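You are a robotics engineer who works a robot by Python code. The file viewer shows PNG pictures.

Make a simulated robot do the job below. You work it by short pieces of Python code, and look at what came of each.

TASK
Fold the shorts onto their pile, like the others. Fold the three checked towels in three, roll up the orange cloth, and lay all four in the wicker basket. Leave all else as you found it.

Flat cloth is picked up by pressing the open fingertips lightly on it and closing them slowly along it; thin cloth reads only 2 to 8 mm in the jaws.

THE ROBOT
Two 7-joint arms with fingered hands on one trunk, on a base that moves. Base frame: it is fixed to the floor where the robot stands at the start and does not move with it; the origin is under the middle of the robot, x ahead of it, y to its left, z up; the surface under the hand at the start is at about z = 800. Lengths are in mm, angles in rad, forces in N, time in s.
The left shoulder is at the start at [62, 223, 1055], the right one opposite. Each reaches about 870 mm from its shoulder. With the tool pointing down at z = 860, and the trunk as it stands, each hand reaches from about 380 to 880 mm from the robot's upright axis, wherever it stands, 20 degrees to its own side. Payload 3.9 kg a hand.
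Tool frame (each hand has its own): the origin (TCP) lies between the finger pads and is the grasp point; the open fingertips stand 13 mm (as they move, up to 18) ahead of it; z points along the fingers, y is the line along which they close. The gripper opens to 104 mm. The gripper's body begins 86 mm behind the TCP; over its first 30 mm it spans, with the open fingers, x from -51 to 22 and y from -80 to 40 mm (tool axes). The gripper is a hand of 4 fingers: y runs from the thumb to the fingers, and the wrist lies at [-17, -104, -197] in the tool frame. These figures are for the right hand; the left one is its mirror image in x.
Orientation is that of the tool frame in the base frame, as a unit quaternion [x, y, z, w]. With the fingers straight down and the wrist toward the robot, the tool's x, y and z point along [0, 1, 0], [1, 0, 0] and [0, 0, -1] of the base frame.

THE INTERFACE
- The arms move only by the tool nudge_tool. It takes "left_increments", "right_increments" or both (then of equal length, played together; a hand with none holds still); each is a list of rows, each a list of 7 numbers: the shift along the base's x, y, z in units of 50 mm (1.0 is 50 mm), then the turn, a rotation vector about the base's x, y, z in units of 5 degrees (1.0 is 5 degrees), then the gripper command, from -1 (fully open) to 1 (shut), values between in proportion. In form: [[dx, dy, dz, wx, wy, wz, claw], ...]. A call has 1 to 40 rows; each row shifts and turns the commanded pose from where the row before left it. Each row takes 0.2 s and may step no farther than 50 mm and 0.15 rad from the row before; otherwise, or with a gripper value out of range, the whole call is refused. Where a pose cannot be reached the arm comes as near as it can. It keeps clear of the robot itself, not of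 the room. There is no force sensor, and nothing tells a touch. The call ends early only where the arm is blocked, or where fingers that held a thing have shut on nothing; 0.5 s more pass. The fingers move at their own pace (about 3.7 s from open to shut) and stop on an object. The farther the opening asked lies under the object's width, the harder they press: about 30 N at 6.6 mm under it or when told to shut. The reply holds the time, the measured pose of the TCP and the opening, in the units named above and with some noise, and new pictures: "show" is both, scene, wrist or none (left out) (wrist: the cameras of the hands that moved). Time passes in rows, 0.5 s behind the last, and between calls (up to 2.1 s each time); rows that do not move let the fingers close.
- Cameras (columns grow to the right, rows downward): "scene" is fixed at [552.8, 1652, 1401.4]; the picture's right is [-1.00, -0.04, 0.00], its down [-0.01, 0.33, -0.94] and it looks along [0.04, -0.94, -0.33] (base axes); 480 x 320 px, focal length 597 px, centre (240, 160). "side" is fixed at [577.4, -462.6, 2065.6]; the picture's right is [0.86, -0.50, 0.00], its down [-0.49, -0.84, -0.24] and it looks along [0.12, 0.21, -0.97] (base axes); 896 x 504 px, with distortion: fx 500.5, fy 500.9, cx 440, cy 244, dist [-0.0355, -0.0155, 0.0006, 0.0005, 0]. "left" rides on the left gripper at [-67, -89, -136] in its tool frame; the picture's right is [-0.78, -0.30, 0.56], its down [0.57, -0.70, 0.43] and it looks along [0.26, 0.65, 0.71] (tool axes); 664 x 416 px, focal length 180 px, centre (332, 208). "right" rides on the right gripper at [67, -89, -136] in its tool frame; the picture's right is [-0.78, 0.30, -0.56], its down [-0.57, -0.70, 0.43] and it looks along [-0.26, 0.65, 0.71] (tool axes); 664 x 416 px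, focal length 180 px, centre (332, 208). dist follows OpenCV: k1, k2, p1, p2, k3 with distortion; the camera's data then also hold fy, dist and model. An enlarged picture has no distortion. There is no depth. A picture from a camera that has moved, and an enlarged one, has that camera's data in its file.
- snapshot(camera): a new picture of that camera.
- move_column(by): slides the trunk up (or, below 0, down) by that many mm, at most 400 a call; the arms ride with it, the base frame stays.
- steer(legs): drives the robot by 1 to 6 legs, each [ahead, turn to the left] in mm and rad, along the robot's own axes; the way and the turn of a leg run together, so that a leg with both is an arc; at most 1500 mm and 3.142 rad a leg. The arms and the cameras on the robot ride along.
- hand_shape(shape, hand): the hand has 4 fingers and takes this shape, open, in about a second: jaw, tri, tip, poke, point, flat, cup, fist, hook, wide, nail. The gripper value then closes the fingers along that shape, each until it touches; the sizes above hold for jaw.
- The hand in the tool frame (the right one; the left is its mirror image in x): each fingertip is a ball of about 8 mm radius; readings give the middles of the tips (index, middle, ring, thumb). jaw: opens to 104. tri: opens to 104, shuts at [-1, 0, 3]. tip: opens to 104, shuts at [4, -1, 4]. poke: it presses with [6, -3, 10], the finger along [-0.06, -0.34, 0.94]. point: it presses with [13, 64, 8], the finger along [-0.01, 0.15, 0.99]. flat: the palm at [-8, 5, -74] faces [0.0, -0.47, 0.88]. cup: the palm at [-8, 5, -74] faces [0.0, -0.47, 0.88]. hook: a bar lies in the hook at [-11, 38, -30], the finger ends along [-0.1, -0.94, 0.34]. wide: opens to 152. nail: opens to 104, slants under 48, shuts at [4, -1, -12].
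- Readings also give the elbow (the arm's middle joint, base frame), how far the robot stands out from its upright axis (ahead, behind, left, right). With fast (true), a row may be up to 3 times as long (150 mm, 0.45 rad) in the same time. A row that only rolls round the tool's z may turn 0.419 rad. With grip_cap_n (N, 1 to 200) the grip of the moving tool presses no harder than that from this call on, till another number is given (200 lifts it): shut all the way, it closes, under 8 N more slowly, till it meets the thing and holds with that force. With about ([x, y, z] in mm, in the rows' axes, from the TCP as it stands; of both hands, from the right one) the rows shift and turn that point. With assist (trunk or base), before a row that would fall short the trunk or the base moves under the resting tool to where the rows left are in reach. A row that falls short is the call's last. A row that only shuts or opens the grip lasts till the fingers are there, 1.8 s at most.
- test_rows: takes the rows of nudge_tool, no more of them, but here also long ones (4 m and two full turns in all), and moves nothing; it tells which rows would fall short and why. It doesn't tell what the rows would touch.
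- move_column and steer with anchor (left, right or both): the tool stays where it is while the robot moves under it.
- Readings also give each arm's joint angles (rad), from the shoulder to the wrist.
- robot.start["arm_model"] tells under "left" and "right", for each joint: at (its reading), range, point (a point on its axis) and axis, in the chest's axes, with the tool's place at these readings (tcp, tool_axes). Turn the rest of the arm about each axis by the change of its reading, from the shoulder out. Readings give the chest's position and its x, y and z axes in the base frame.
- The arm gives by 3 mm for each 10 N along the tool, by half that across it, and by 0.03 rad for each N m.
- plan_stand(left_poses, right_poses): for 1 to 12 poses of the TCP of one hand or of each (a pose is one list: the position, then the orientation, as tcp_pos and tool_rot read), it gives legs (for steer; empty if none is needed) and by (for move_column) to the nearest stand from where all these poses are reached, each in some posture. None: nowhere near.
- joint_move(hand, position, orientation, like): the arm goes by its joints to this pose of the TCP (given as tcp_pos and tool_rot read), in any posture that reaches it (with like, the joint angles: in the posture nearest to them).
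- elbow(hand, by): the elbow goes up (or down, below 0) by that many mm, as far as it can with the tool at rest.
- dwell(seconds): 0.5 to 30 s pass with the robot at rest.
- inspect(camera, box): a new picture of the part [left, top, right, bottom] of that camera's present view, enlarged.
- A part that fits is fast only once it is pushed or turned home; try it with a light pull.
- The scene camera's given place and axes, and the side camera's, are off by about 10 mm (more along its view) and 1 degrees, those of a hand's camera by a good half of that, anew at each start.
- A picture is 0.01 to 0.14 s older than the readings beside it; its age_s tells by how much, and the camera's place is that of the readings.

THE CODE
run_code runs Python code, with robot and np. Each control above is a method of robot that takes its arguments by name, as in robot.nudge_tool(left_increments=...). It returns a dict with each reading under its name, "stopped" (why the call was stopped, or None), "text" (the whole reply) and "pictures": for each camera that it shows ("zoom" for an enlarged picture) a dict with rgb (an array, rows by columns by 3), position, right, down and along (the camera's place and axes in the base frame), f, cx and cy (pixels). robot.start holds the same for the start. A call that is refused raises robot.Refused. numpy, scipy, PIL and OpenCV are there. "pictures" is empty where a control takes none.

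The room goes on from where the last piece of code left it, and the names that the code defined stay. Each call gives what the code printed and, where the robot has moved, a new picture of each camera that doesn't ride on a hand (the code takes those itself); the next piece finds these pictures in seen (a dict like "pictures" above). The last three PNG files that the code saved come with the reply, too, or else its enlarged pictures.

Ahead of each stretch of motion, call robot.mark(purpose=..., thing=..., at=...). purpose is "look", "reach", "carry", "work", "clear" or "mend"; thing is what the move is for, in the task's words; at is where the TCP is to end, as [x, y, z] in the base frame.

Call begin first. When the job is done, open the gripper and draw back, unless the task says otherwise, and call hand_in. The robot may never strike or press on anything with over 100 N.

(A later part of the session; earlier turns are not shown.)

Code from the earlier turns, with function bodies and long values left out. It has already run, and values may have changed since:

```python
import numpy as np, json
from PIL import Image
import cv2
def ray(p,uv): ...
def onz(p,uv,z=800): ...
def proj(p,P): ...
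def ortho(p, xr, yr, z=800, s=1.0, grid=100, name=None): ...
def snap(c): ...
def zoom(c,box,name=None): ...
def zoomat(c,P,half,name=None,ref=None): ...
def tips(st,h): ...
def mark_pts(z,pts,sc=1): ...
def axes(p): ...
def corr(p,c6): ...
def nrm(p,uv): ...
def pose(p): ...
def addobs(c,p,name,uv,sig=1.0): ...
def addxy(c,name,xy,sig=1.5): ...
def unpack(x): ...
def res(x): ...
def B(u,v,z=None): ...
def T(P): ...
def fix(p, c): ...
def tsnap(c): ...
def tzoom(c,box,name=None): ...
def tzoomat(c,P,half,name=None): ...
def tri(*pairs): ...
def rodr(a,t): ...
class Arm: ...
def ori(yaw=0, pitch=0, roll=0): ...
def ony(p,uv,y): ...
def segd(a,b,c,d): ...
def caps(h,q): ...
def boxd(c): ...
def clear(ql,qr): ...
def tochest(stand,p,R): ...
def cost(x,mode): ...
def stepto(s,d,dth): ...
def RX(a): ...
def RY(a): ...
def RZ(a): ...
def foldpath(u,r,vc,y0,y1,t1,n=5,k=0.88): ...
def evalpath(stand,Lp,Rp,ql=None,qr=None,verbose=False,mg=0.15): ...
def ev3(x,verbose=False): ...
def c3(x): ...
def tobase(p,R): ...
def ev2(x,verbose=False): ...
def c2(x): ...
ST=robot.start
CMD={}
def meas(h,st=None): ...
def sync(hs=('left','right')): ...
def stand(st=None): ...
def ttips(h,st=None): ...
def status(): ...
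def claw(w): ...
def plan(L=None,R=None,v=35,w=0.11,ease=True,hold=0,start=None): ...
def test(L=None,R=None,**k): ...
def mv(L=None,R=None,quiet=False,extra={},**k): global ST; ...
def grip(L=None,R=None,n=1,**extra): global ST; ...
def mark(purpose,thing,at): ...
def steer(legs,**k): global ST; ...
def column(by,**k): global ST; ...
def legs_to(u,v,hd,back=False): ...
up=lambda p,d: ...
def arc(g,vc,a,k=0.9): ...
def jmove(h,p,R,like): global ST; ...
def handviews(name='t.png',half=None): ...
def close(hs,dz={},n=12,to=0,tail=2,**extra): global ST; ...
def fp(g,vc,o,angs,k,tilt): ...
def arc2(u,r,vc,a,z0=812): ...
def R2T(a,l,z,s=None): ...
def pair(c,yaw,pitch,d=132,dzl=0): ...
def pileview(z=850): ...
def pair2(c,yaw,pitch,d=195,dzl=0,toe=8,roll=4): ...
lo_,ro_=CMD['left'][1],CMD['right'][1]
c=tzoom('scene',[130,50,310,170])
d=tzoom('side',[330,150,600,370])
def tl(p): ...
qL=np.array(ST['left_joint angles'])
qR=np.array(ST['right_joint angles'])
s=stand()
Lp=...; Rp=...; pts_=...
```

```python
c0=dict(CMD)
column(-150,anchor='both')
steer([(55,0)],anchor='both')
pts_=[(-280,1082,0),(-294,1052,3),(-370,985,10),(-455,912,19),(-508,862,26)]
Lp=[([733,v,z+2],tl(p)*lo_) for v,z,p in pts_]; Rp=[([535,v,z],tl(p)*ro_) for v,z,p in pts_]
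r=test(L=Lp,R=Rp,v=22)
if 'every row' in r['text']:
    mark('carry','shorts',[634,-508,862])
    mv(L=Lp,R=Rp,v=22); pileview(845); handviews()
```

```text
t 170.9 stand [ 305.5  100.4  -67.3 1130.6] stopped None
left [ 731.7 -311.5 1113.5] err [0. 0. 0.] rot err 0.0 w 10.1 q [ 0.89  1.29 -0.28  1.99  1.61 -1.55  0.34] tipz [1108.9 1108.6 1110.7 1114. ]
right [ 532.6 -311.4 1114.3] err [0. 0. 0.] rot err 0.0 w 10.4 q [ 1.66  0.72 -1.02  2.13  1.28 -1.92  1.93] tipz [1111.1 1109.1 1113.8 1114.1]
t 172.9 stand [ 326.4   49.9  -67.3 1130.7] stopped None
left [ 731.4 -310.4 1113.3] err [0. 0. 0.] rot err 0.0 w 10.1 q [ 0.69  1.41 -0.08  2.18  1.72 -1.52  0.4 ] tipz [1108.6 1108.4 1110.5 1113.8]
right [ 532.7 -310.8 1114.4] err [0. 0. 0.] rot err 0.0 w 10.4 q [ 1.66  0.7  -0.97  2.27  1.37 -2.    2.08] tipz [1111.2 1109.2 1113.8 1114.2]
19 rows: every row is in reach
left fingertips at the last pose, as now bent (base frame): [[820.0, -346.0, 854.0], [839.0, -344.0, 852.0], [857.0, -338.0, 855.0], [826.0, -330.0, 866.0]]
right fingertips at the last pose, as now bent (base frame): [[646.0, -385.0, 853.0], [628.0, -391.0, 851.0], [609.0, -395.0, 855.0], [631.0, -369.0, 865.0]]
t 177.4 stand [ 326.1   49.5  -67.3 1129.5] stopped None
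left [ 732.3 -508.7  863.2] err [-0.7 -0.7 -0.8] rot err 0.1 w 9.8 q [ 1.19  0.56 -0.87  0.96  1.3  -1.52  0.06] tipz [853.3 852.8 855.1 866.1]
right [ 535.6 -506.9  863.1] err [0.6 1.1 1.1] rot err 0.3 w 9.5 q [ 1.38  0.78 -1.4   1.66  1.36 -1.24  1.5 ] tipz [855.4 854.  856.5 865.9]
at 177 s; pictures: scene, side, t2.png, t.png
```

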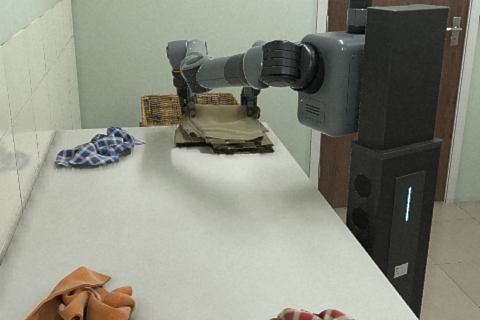

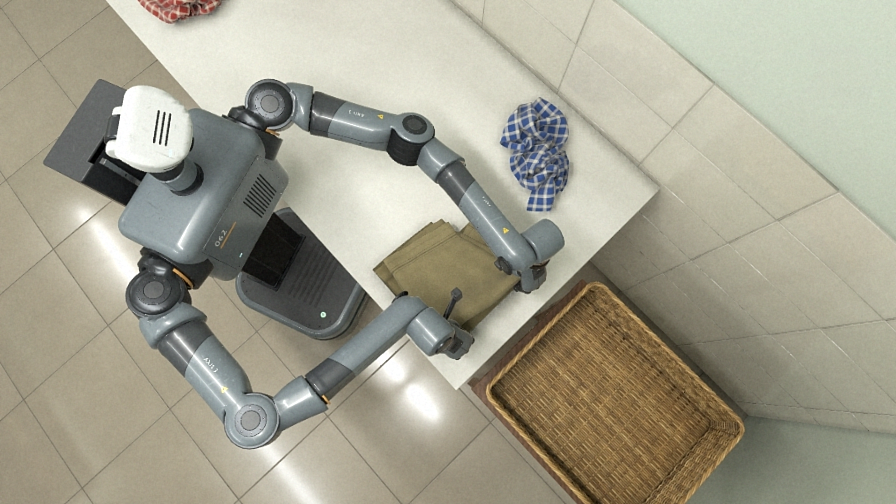

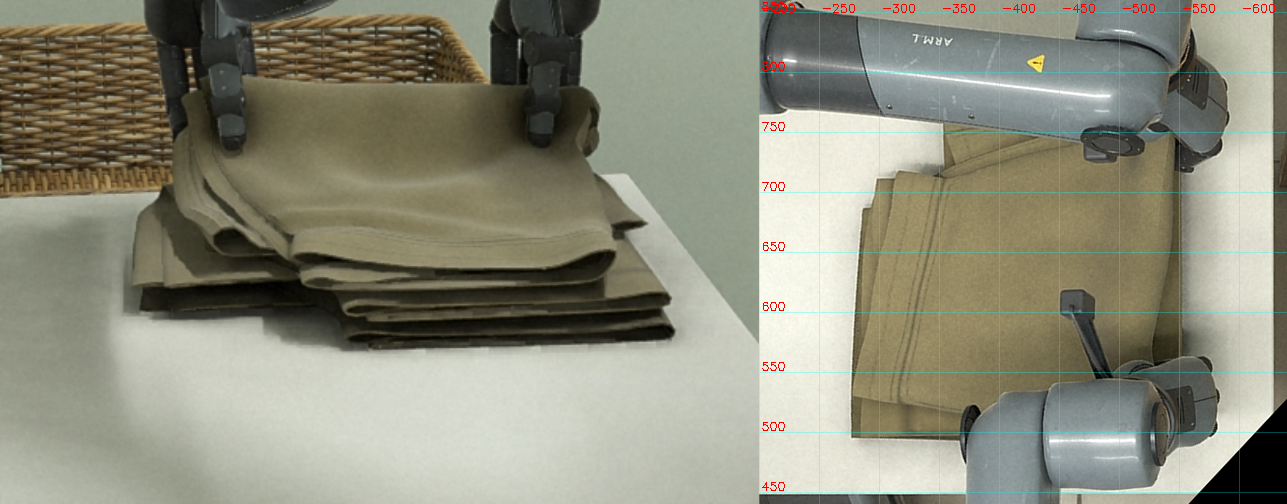

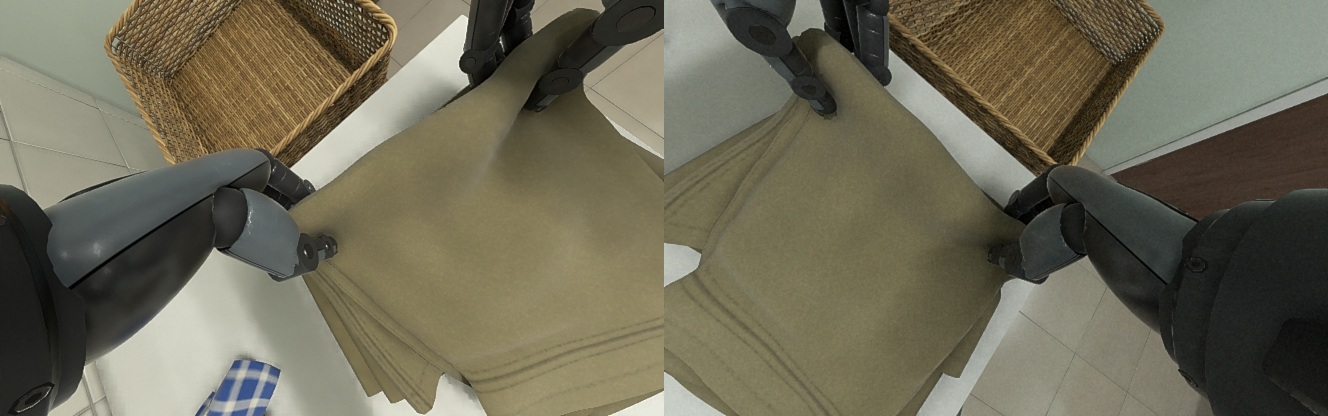

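```python
mark('clear','shorts',[634,-520,950])
mv(L=[([732,-515,864],None,50)],R=[([533,-514,863],None,50)],v=2,hold=3,quiet=True)
Lp=[([730,-542,872],None,60),([730,-540,930],tl(10)*lo_)]; Rp=[([533,-542,872],None,60),([533,-540,930],tl(10)*ro_)]
r=test(L=Lp,R=Rp,v=20)
if 'every row' in r['text']: mv(L=Lp,R=Rp,v=20)
pileview(845); handviews()
```

```text
6 rows: every row is in reach
left fingertips at the last pose, as now bent (base frame): [[824.0, -398.0, 919.0], [845.0, -396.0, 917.0], [866.0, -395.0, 918.0], [829.0, -332.0, 935.0]]
right fingertips at the last pose, as now bent (base frame): [[660.0, -435.0, 921.0], [641.0, -442.0, 919.0], [621.0, -450.0, 921.0], [627.0, -377.0, 933.0]]
t 182.7 stand [ 326.3   49.7  -67.3 1126.1] stopped None
left [ 730.9 -539.5  929.3] err [ 0.9  0.5 -0.7] rot err 0.2 w 58.0 q [ 1.15  0.68 -0.76  1.23  1.25 -1.4   0.14] tipz [917.5 915.4 917.  935.5]
right [ 533.  -540.1  930. ] err [-0.  -0.1  0. ] rot err 0.1 w 60.5 q [ 1.51  0.86 -1.44  1.78  1.18 -1.29  1.61] tipz [919.9 917.6 919.5 934.6]
at 183 s; pictures: scene, side, t2.png, t.png
```

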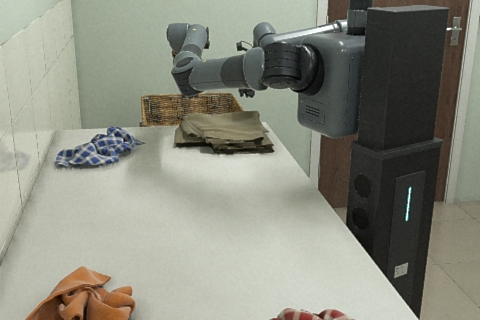

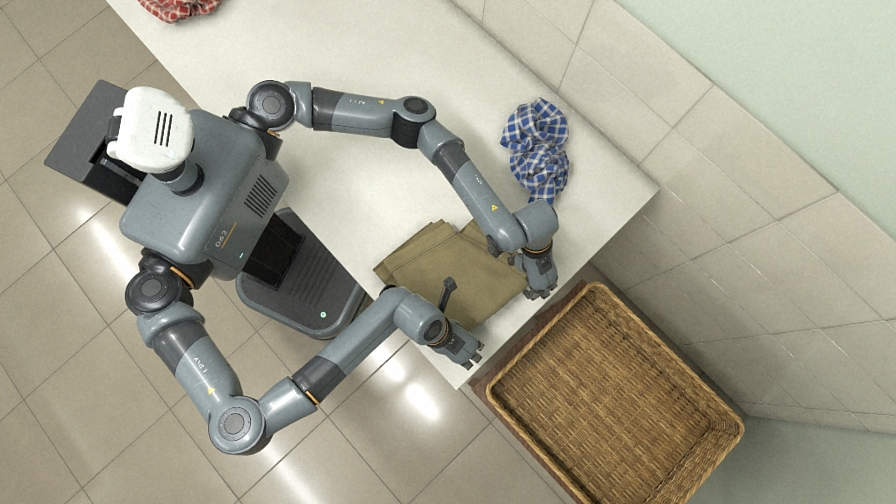

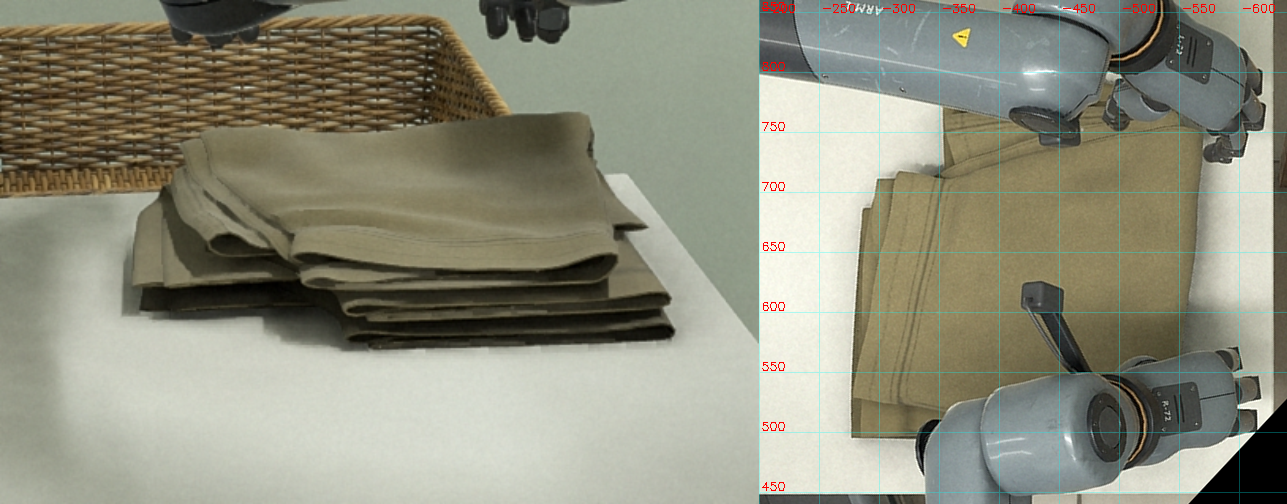

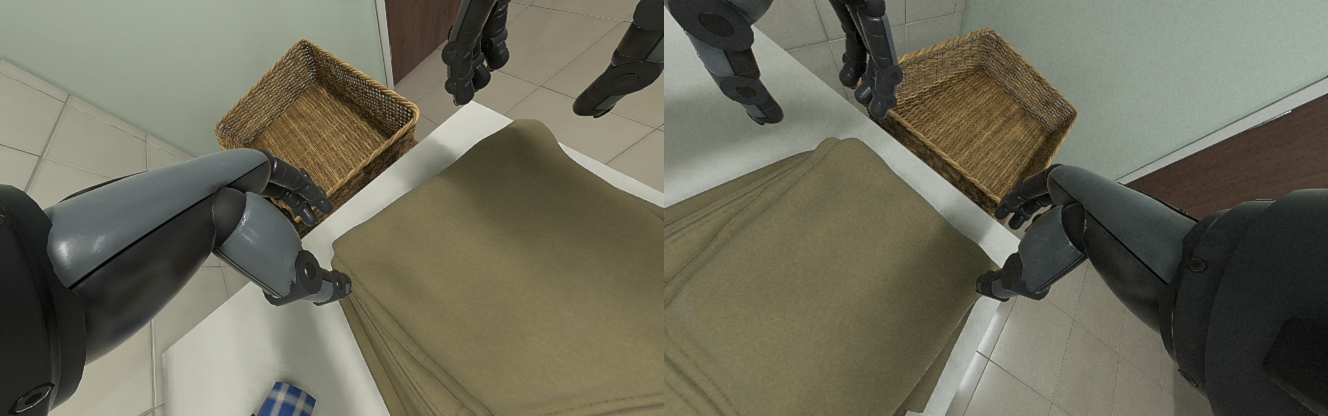

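```python
a=tzoom('left',[200,25,450,235]); b=tzoom('right',[200,15,440,215]); c=tzoom('side',[440,250,896,504])
Image.fromarray(np.vstack([np.hstack([a['rgb'],b['rgb']]),np.pad(c['rgb'],((0,0),(0,1328-896),(0,0)))])).save('t.png')
BK=(a,b,c)
d=tzoom('side',[440,85,660,215]); e=tzoom('scene',[45,110,155,180])
Image.fromarray(np.vstack([d['rgb'],cv2.resize(e['rgb'],(896,597),interpolation=cv2.INTER_CUBIC)])).save('t2.png')
```

```text
at 183 s; pictures: t.png, t2.png
```

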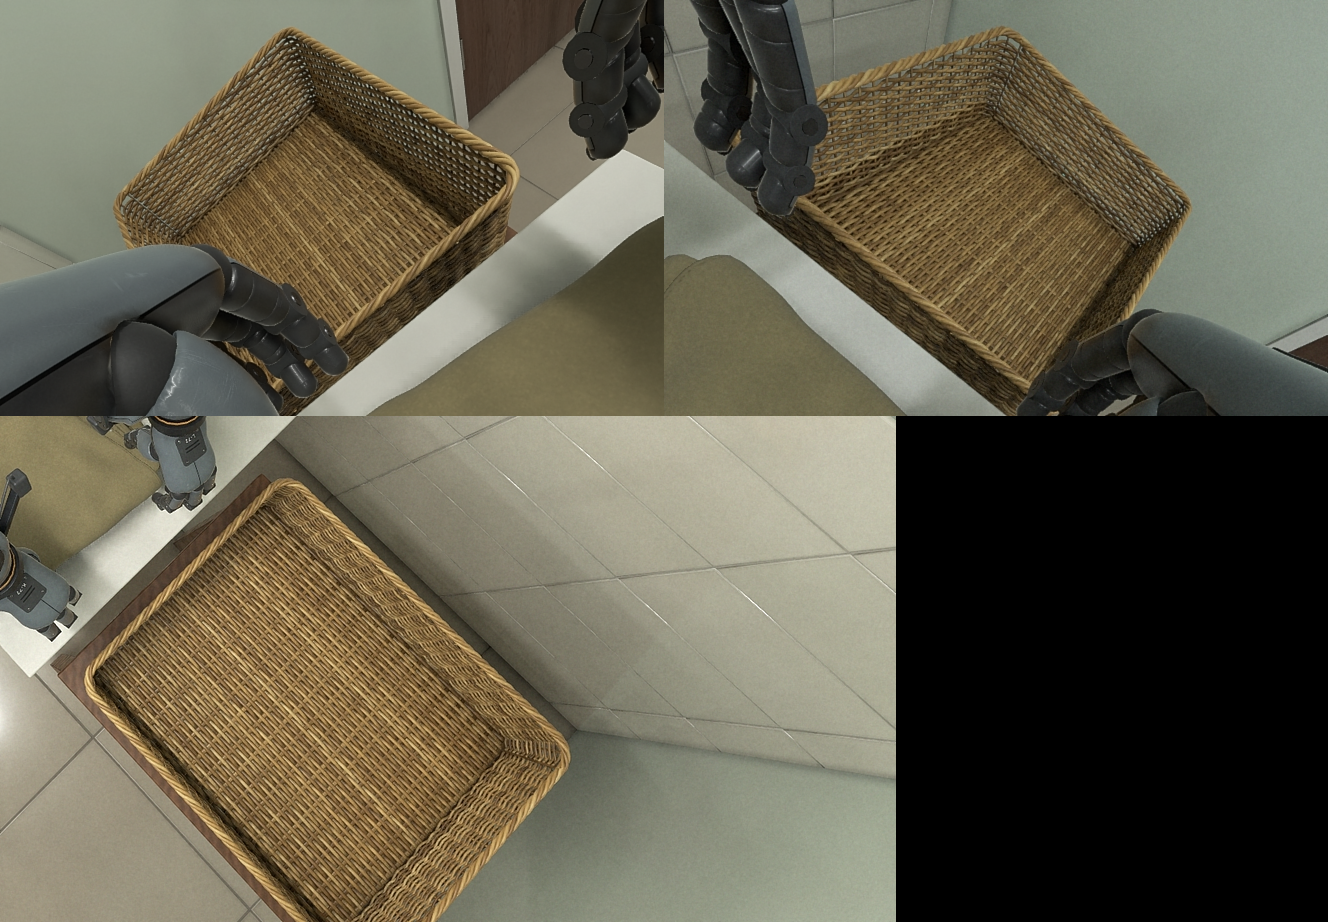

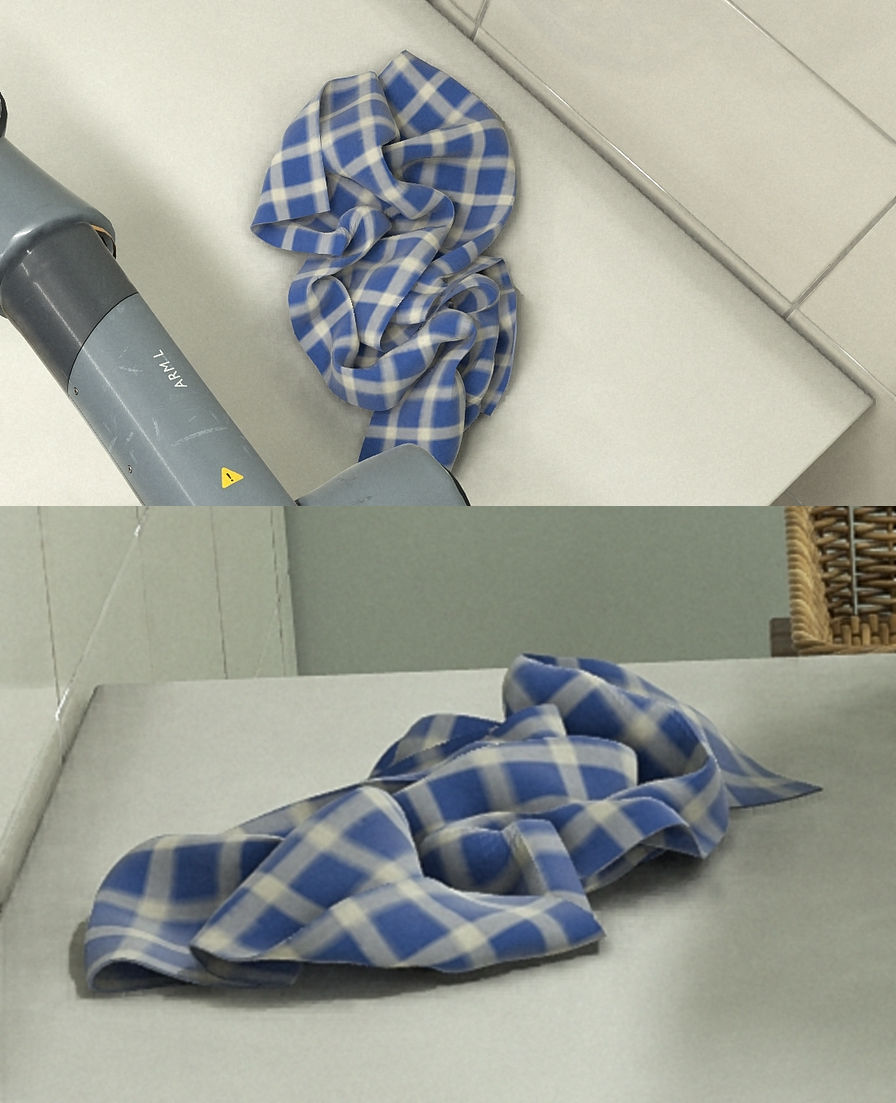

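```python
a,b,c=BK
print('rim far-right',tri((a,(118,207)),(b,(1003-664,31)),(c,(566,760-416))))
print('rim near-right',tri((a,(290,31)),(b,(1189-664,205))))
print('rim near-left',tri((a,(516,170)),(c,(90,680-416))))
print('floor far-right',tri((b,(992-664,115)),(c,(505,742-416))))
print('floor near-right',tri((a,(312,110)),(b,(1140-664,243))))
print(onz(c,[(287,482-416),(90,680-416),(566,760-416)],781))
d=tzoom('side',[462,90,612,175],'t.png'); e=tzoom('side',[462,135,612,220],'t2.png')
```

```text
rim far-right (array([  901.32 , -1189.004,   769.567]), [2.5, 5.1, 7.5])
rim near-right (array([  492.993, -1189.693,   774.048]), [1.9, 1.9])
rim near-left (array([ 504.02 , -685.804,  787.111]), [2.0, 2.0])
floor far-right (array([  876.39 , -1166.584,   667.418]), [7.1, 7.1])
floor near-right (array([  499.34 , -1277.452,   608.71 ]), [5.7, 5.7])
[[  895.842  -686.091   781.   ]
 [  505.56   -687.881   781.   ]
 [  890.108 -1185.227   781.   ]]
at 183 s; pictures: t.png, t2.png
```

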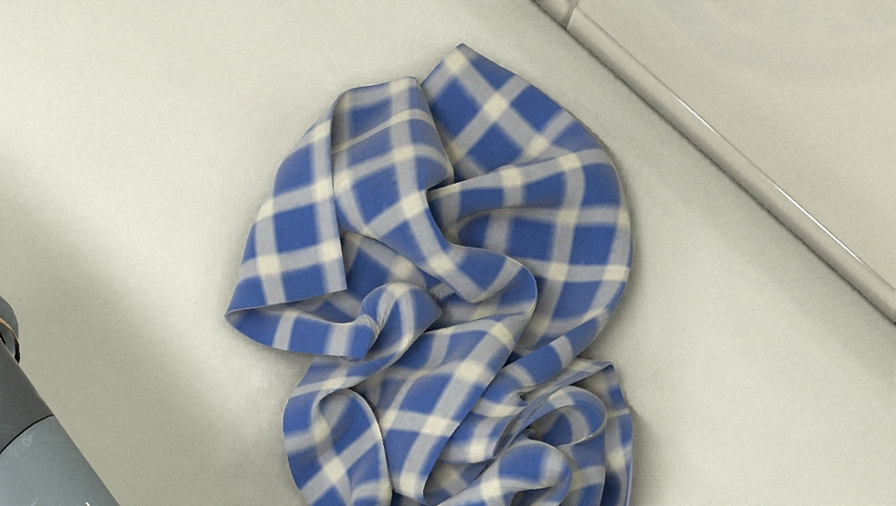

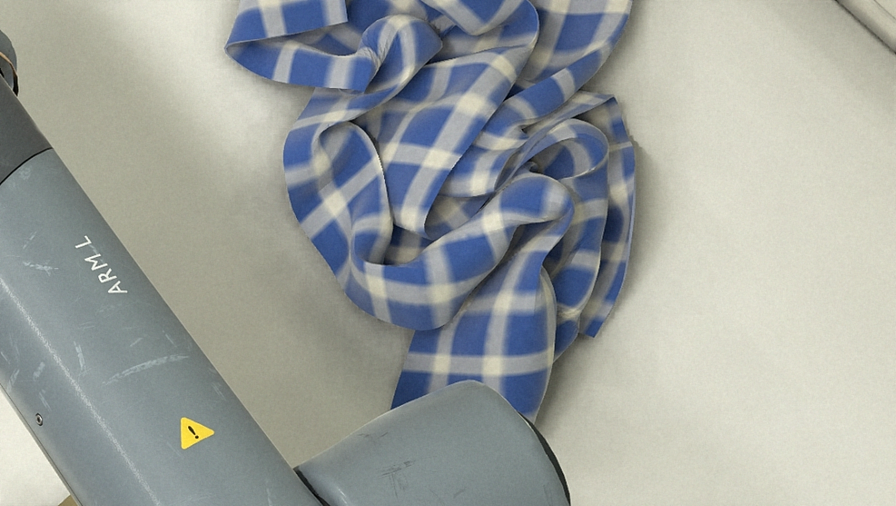

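```python
mark('reach','blue checked towel',[1030,-265,900])
mv(L=[([735,-470,1000],ori(-80),50)],R=[([535,-520,1000],ori(-70),50)],quiet=True)
steer([(90,0),(0,34)])
a=tzoomat('left',[1030,-330,820],130); b=tzoomat('right',[1000,-350,820],150)
Image.fromarray(np.hstack([a['rgb'],b['rgb']])).save('t.png'); handviews('t2.png')
```

```text
t 187.3 stand [ 361.2  -33.9  -32.6 1126. ] stopped None
left [ 993.3 -227.8  999.9] err [0. 0. 0.] rot err 0.0 w 49.8 q [ 0.91  1.   -0.62  1.91  0.98 -1.4   0.69] tipz [996.5 996.2 999.8 997. ]
right [ 857.6 -382.6  999.4] err [0. 0. 0.] rot err 0.0 w 49.3 q [ 1.61  0.93 -1.42  1.94  1.09 -1.34  1.49] tipz [994.8 995.3 998.7 996.5]
at 187 s; pictures: scene, side, t.png, t2.png
```

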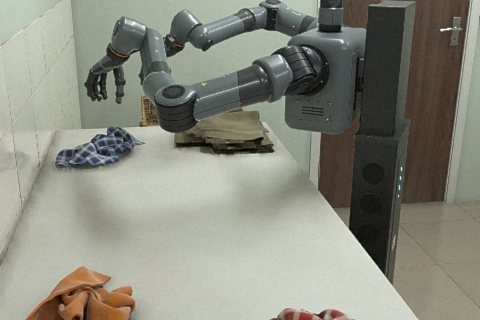

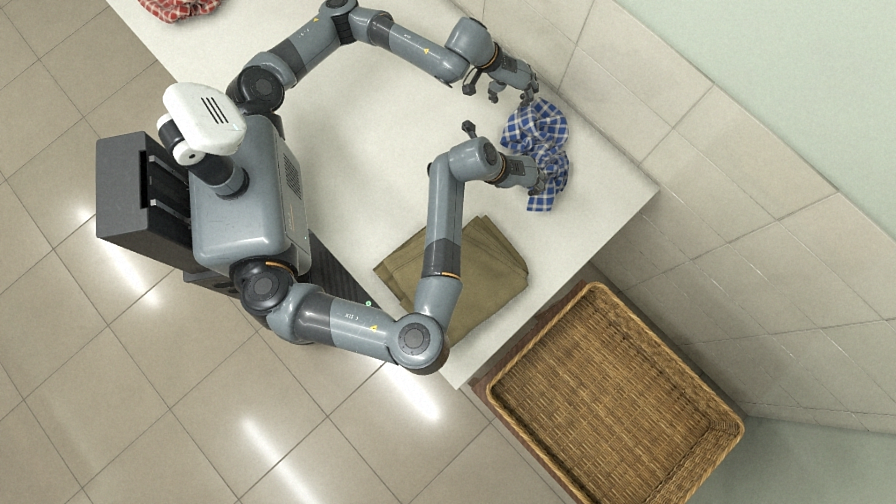

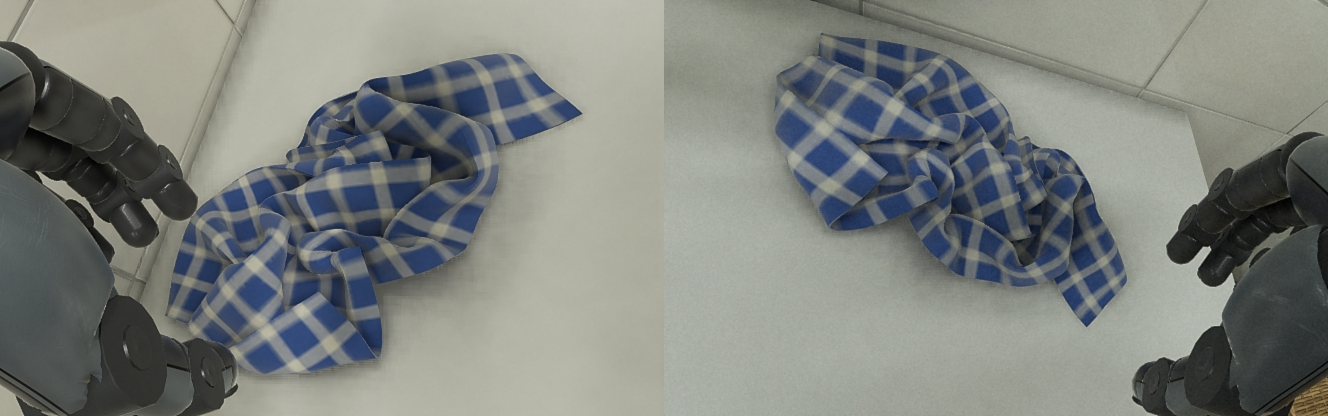

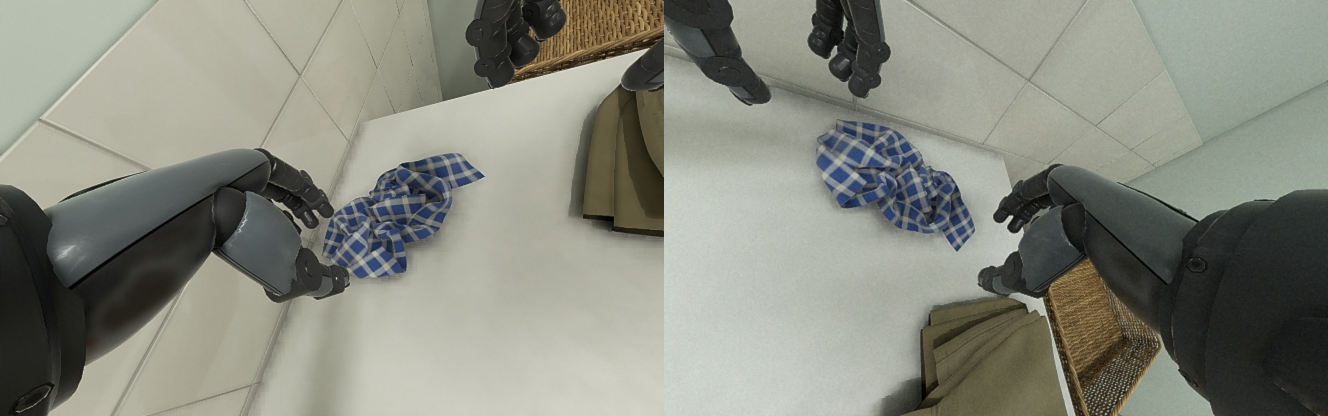

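```python
cA,e=tri((a,(322,292)),(b,(887-664,174)),(d,(345,289))); print(cA,e)
cB,e=tri((a,(582,113)),(b,(1086-664,326))); print(cB,e)
print('A fold',tri((a,(379,357)),(b,(829-664,228)),(d,(225,315))))
ims=[]
for P in (cA,cB):
    row=[]
    for cam in ('left','right'):
        z=tzoomat(cam,P,56); row.append(ortho(z,(P[0]-100,P[0]+100),(P[1]-100,P[1]+100),z=P[2]-2,s=2.5,grid=50))
    ims.append(np.hstack(row))
Image.fromarray(np.vstack(ims)).save('t.png')
```

```text
[1026.835 -271.305  812.988] [2.0, 1.3, 2.3]
[ 898.367 -427.807  794.031] [1.5, 1.5]
A fold (array([ 980.933, -240.789,  807.217]), [1.0, 1.3, 1.2])
at 187 s; pictures: t.png
```

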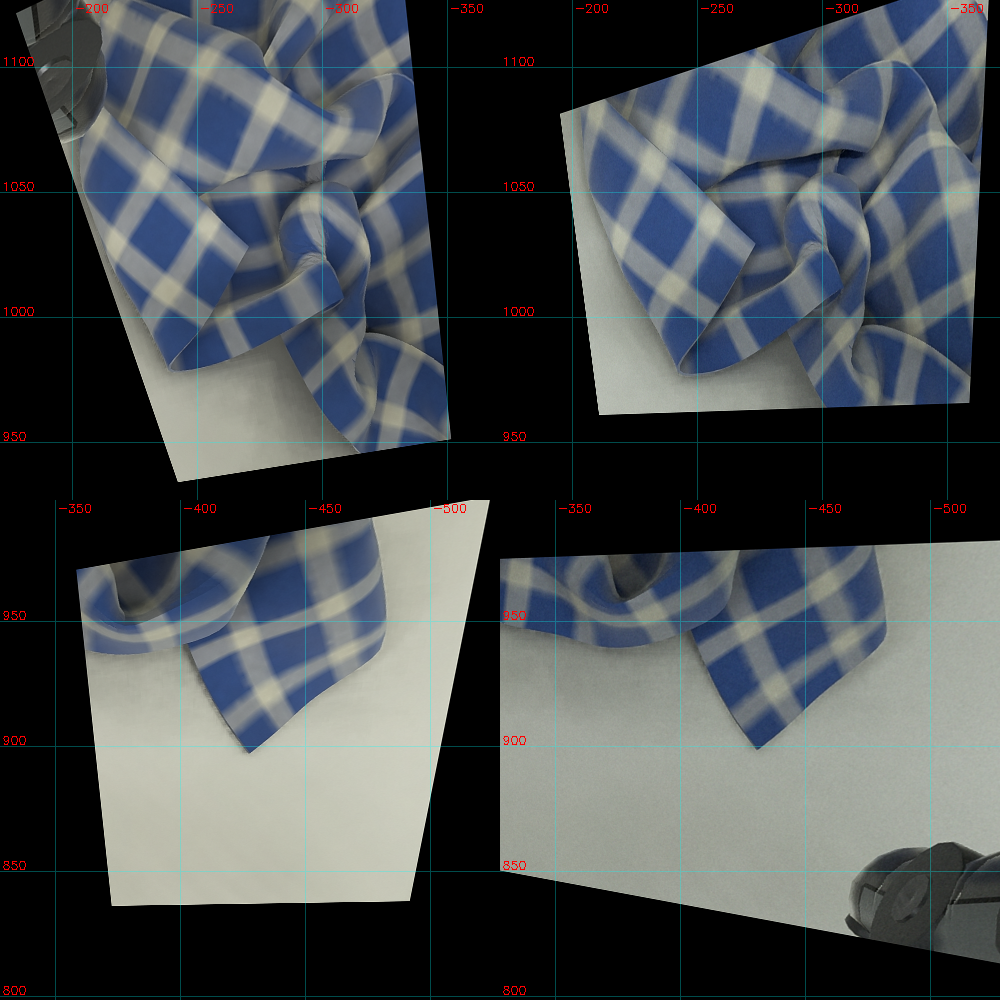

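```python
z=tzoomat('side',[930,-430,800],75)
ortho(z,(850,1030),(-530,-330),z=801,s=3,grid=50,name='t2.png')
gB=np.array([929,-439,811.])
mark('reach','blue checked towel',gB)
oB=ori(-18,0,3)
mv(R=[(up(gB,80)+[-10,0,0],oB,36),(up(gB,28),)])
ortho(tzoomat('right',[925,-430,800],100),(850,1030),(-530,-330),z=800,s=3,grid=50,name='t.png'); print(ttips('right'))
```

```text
t 189.1 stand [ 361.5  -33.6  -32.6 1125.9] stopped None
left [ 993.6 -227.3  999.8] err [ 0.3  0.4 -0.1] rot err 0.0 w 49.8 q [ 0.91  1.   -0.62  1.91  0.98 -1.4   0.69] tipz [996.4 996.1 999.7 996.9]
right [ 929.6 -438.3  839. ] err [0.6 0.7 0. ] rot err 0.2 w 36.1 q [ 1.35  0.74 -1.53  1.49  0.96 -0.8   1.09] tipz [835.8 834.1 836.9 837.4]
[[ 955.648 -437.297  835.835]
 [ 951.424 -457.513  834.101]
 [ 944.164 -476.695  836.871]
 [ 904.126 -429.884  837.361]]
at 189 s; pictures: scene, side, t2.png, t.png
```

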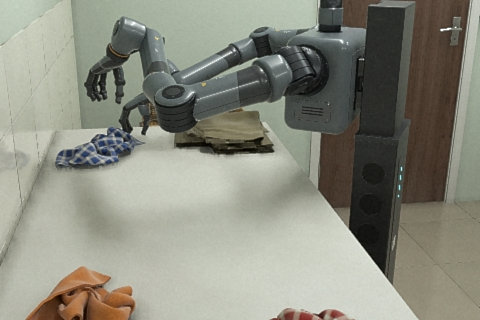

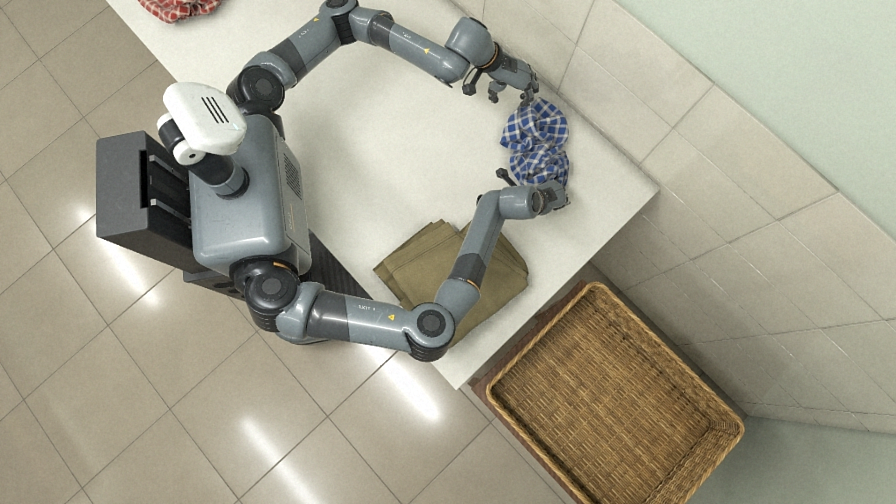

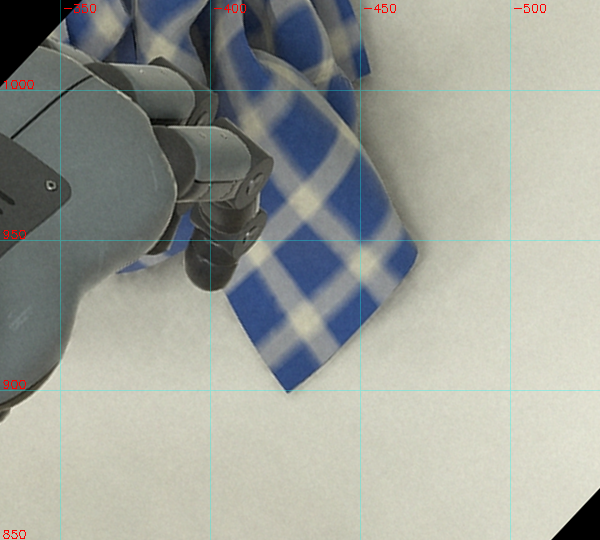

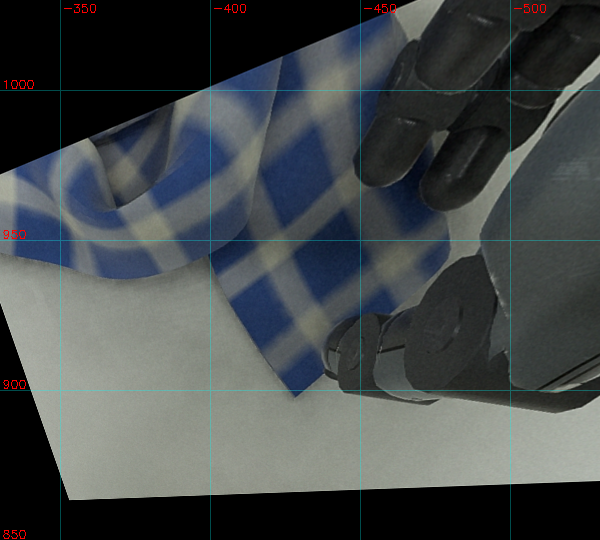

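```python
mv(R=[([932,-436,820],),([932,-436,808],)],v=10)
close(['right'],n=8)
print(ST['right_fingertips'])
a=tzoomat('right',meas('right')[0],70); b=tzoomat('left',meas('right')[0],56)
Image.fromarray(np.hstack([a['rgb'],b['rgb']])).save('t.png')
```

```text
t 190.6 stand [ 360.7  -33.1  -32.6 1126.2] stopped None
left [ 992.6 -226.7 1000.2] err [-0.7  1.1  0.3] rot err 0.0 w 49.8 q [ 0.9   1.   -0.62  1.91  0.98 -1.4   0.69] tipz [ 996.8  996.5 1000.1  997.3]
right [ 933.7 -436.4  813.7] err [ 1.7 -0.4  5.7] rot err 0.8 w 37.0 q [ 1.31  0.7  -1.54  1.43  0.9  -0.76  1.11] tipz [810.8 810.3 811.9 811.8]
t 193.3 stand [ 360.8  -33.1  -32.6 1126.1] stopped None
left [ 992.7 -226.7 1000.2] err [-0.6  1.1  0.3] rot err 0.0 w 49.8 q [ 0.91  1.   -0.62  1.91  0.98 -1.4   0.69] tipz [ 996.8  996.5 1000.1  997.3]
right [ 933.3 -435.3  812.5] err [1.3 0.7 4.5] rot err 0.6 w 2.2 q [ 1.31  0.7  -1.54  1.43  0.91 -0.76  1.11] tipz [809.8 811.  811.4 814.6]
[[6.4, 6.8, 3.1], [-11.0, 3.1, 0.9], [-30.2, 3.6, -0.5], [-0.3, 1.9, -2.1]]
at 193 s; pictures: scene, side, t.png
```

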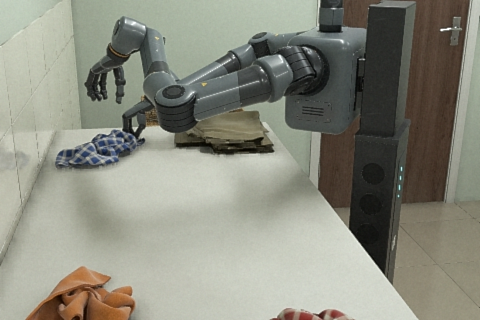

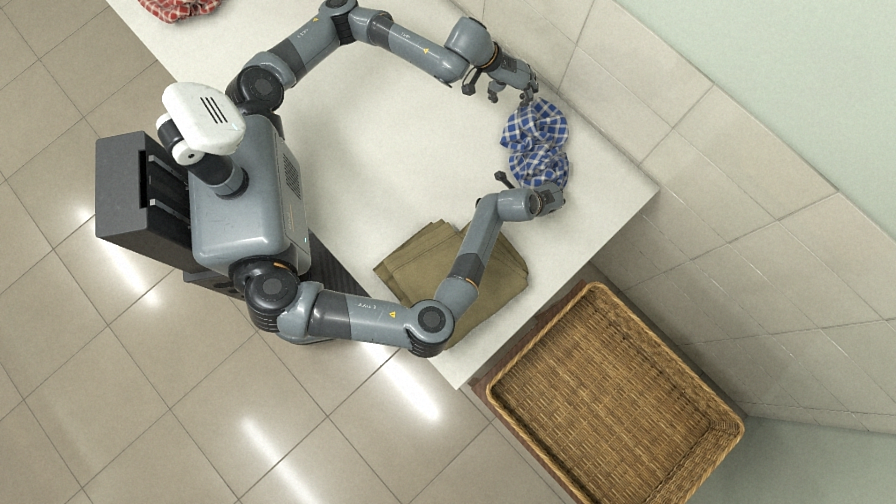

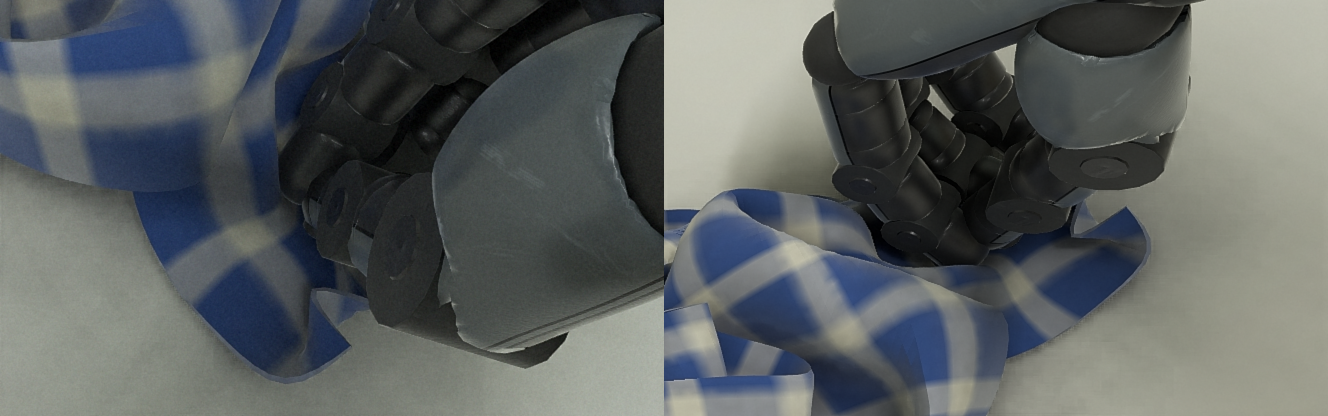

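```python
mark('mend','blue checked towel',[915,-435,810])
mv(R=[([928,-436,826],None,50),([915,-436,842],None,50)],v=6,hold=3)
a=tzoomat('right',[905,-430,805],80); b=tzoomat('left',[905,-430,805],56)
Image.fromarray(np.hstack([a['rgb'],b['rgb']])).save('t.png')
Image.fromarray(np.hstack([ortho(p,(840,1000),(-520,-350),z=800,s=3,grid=50) for p in (a,b)])).save('t2.png')
```

```text
t 195.8 stand [ 361.4  -33.6  -32.6 1125.8] stopped None
left [ 993.4 -227.5  999.6] err [ 0.1  0.3 -0.3] rot err 0.0 w 49.8 q [ 0.91  1.   -0.62  1.91  0.98 -1.4   0.69] tipz [996.2 995.9 999.5 996.7]
right [ 915.1 -435.8  841.6] err [ 0.1  0.2 -0.4] rot err 0.2 w 51.5 q [ 1.35  0.79 -1.53  1.57  0.94 -0.81  1.13] tipz [838.3 837.  840.2 838.6]
at 196 s; pictures: scene, side, t.png, t2.png
```

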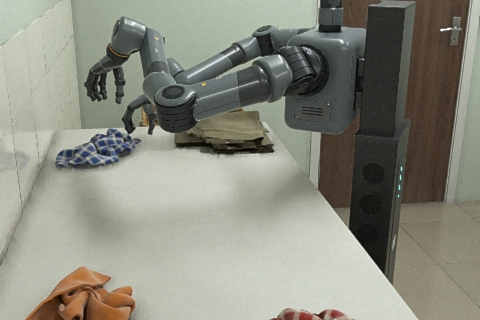

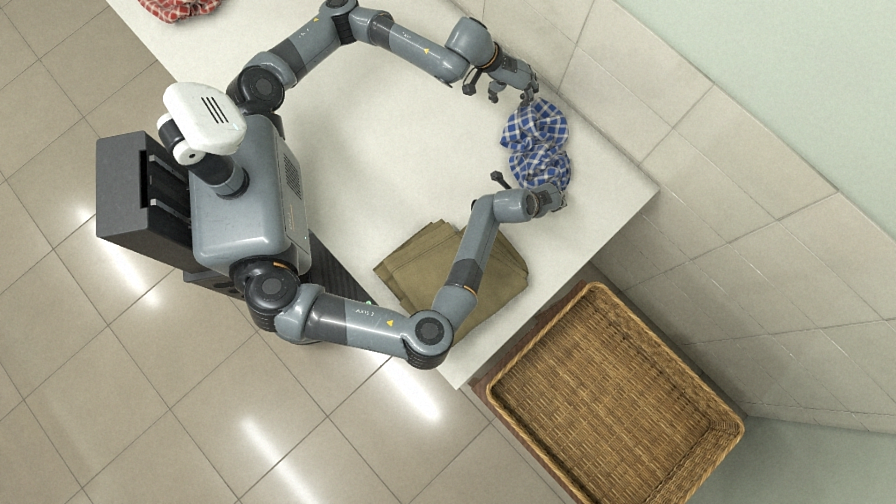

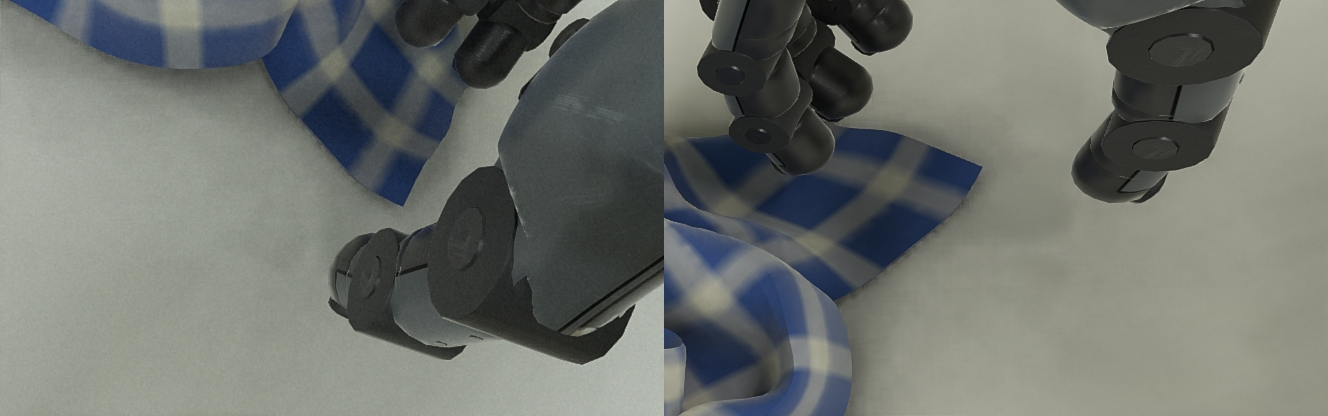

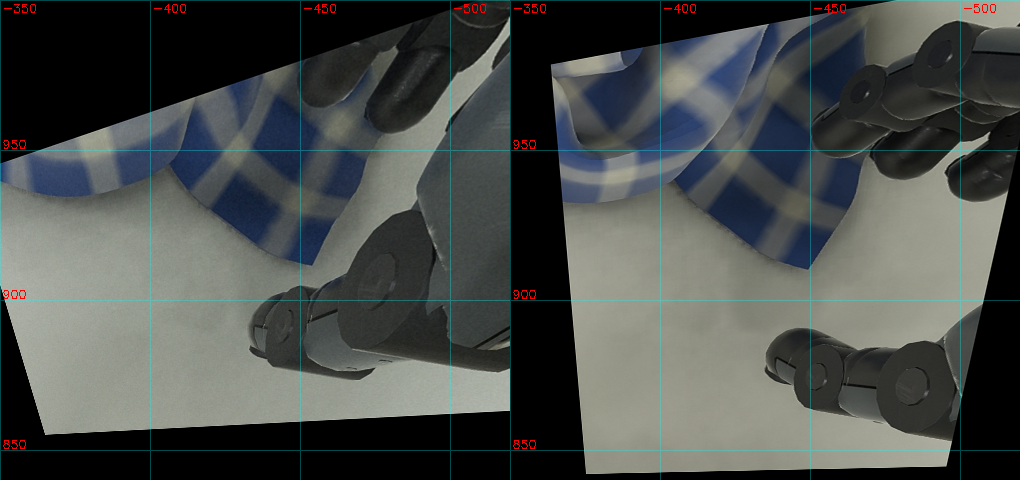

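```python
oB=ori(-12,5,0)
mv(R=[([954,-456,835],oB,48),([954,-456,822],),([954,-456,811],)],v=14)
print(ttips('right'))
close(['right'],n=9)
print(ST['right_fingertips'])
a=tzoomat('right',meas('right')[0],70); b=tzoomat('left',meas('right')[0],56)
Image.fromarray(np.hstack([a['rgb'],b['rgb']])).save('t.png')
```

```text
t 197.6 stand [ 360.3  -32.7  -32.6 1126.1] stopped None
left [ 992.4 -226.9 1000.5] err [-0.9  0.9  0.6] rot err 0.0 w 49.8 q [ 0.91  1.   -0.62  1.91  0.98 -1.4   0.69] tipz [ 997.1  996.8 1000.4  997.6]
right [ 954.3 -455.6  816.1] err [0.3 0.4 5.1] rot err 0.2 w 47.6 q [ 1.31  0.67 -1.55  1.34  0.88 -0.65  0.99] tipz [815.1 814.3 817.4 810.3]
[[ 987.516 -452.723  815.127]
 [ 983.492 -473.646  814.304]
 [ 978.717 -493.582  817.413]
 [ 923.374 -449.337  810.263]]
t 202.6 stand [ 361.3  -33.2  -32.6 1125.9] stopped None
left [ 993.5 -227.2  999.7] err [ 0.1  0.6 -0.2] rot err 0.0 w 49.8 q [ 0.91  1.   -0.62  1.91  0.98 -1.4   0.69] tipz [996.3 996.  999.6 996.8]
right [ 954.4 -455.9  812.6] err [0.4 0.1 1.6] rot err 0.2 w 6.2 q [ 1.3   0.67 -1.55  1.34  0.87 -0.65  1.  ] tipz [810.8 810.3 811.9 816.1]
[[7.9, 9.0, 2.6], [-10.9, 13.1, 3.5], [-29.8, 7.2, 1.4], [0.6, 4.2, -3.1]]
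at 203 s; pictures: scene, side, t.png
```

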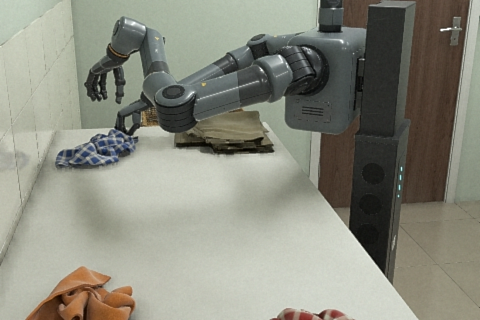

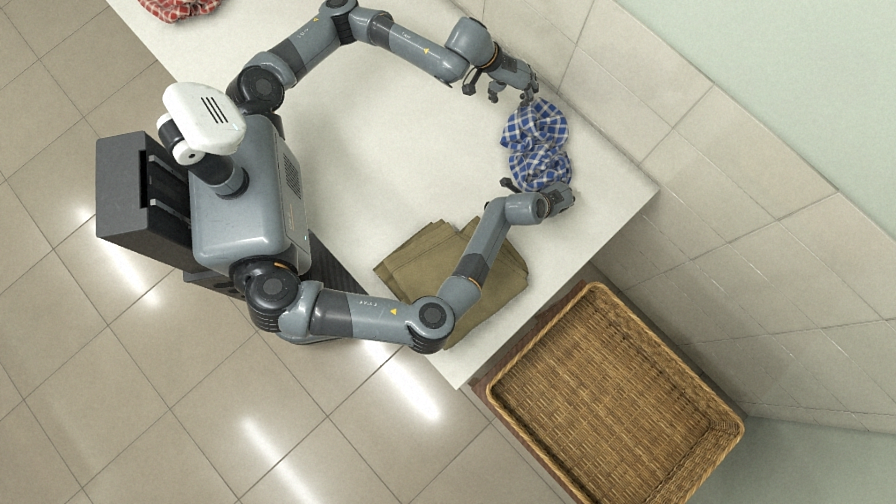

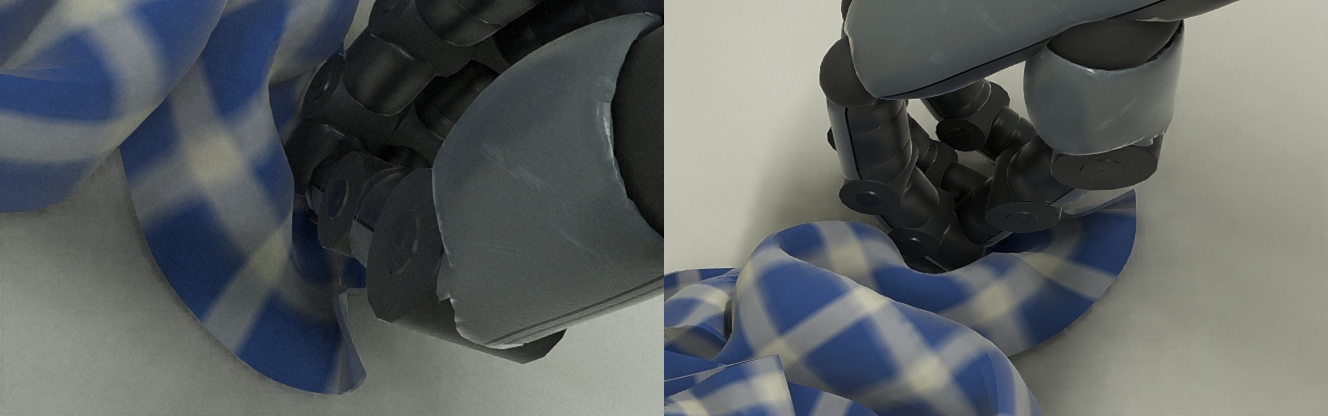

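```python
mv(R=[([950,-450,870],)],v=20)
print(ST['right_fingertips'])
a=tzoomat('right',meas('right')[0],90); b=tzoomat('left',meas('right')[0],70)
Image.fromarray(np.hstack([a['rgb'],b['rgb']])).save('t.png')
```

```text
t 204.1 stand [ 361.5  -33.6  -32.6 1127. ] stopped None
left [ 993.6 -227.4  999.5] err [ 0.3  0.3 -0.4] rot err 0.0 w 49.8 q [ 0.9   1.   -0.62  1.91  0.98 -1.4   0.69] tipz [996.1 995.8 999.4 996.6]
right [ 950.2 -449.1  869.8] err [ 0.2  0.9 -0.2] rot err 0.2 w 2.0 q [ 1.38  0.74 -1.52  1.46  0.95 -0.74  0.98] tipz [866.1 865.8 869.6 873.3]
[[8.5, 9.0, 4.5], [-11.3, 11.8, 5.1], [-30.3, 3.7, 0.5], [0.6, 4.2, -3.1]]
at 204 s; pictures: scene, side, t.png
```

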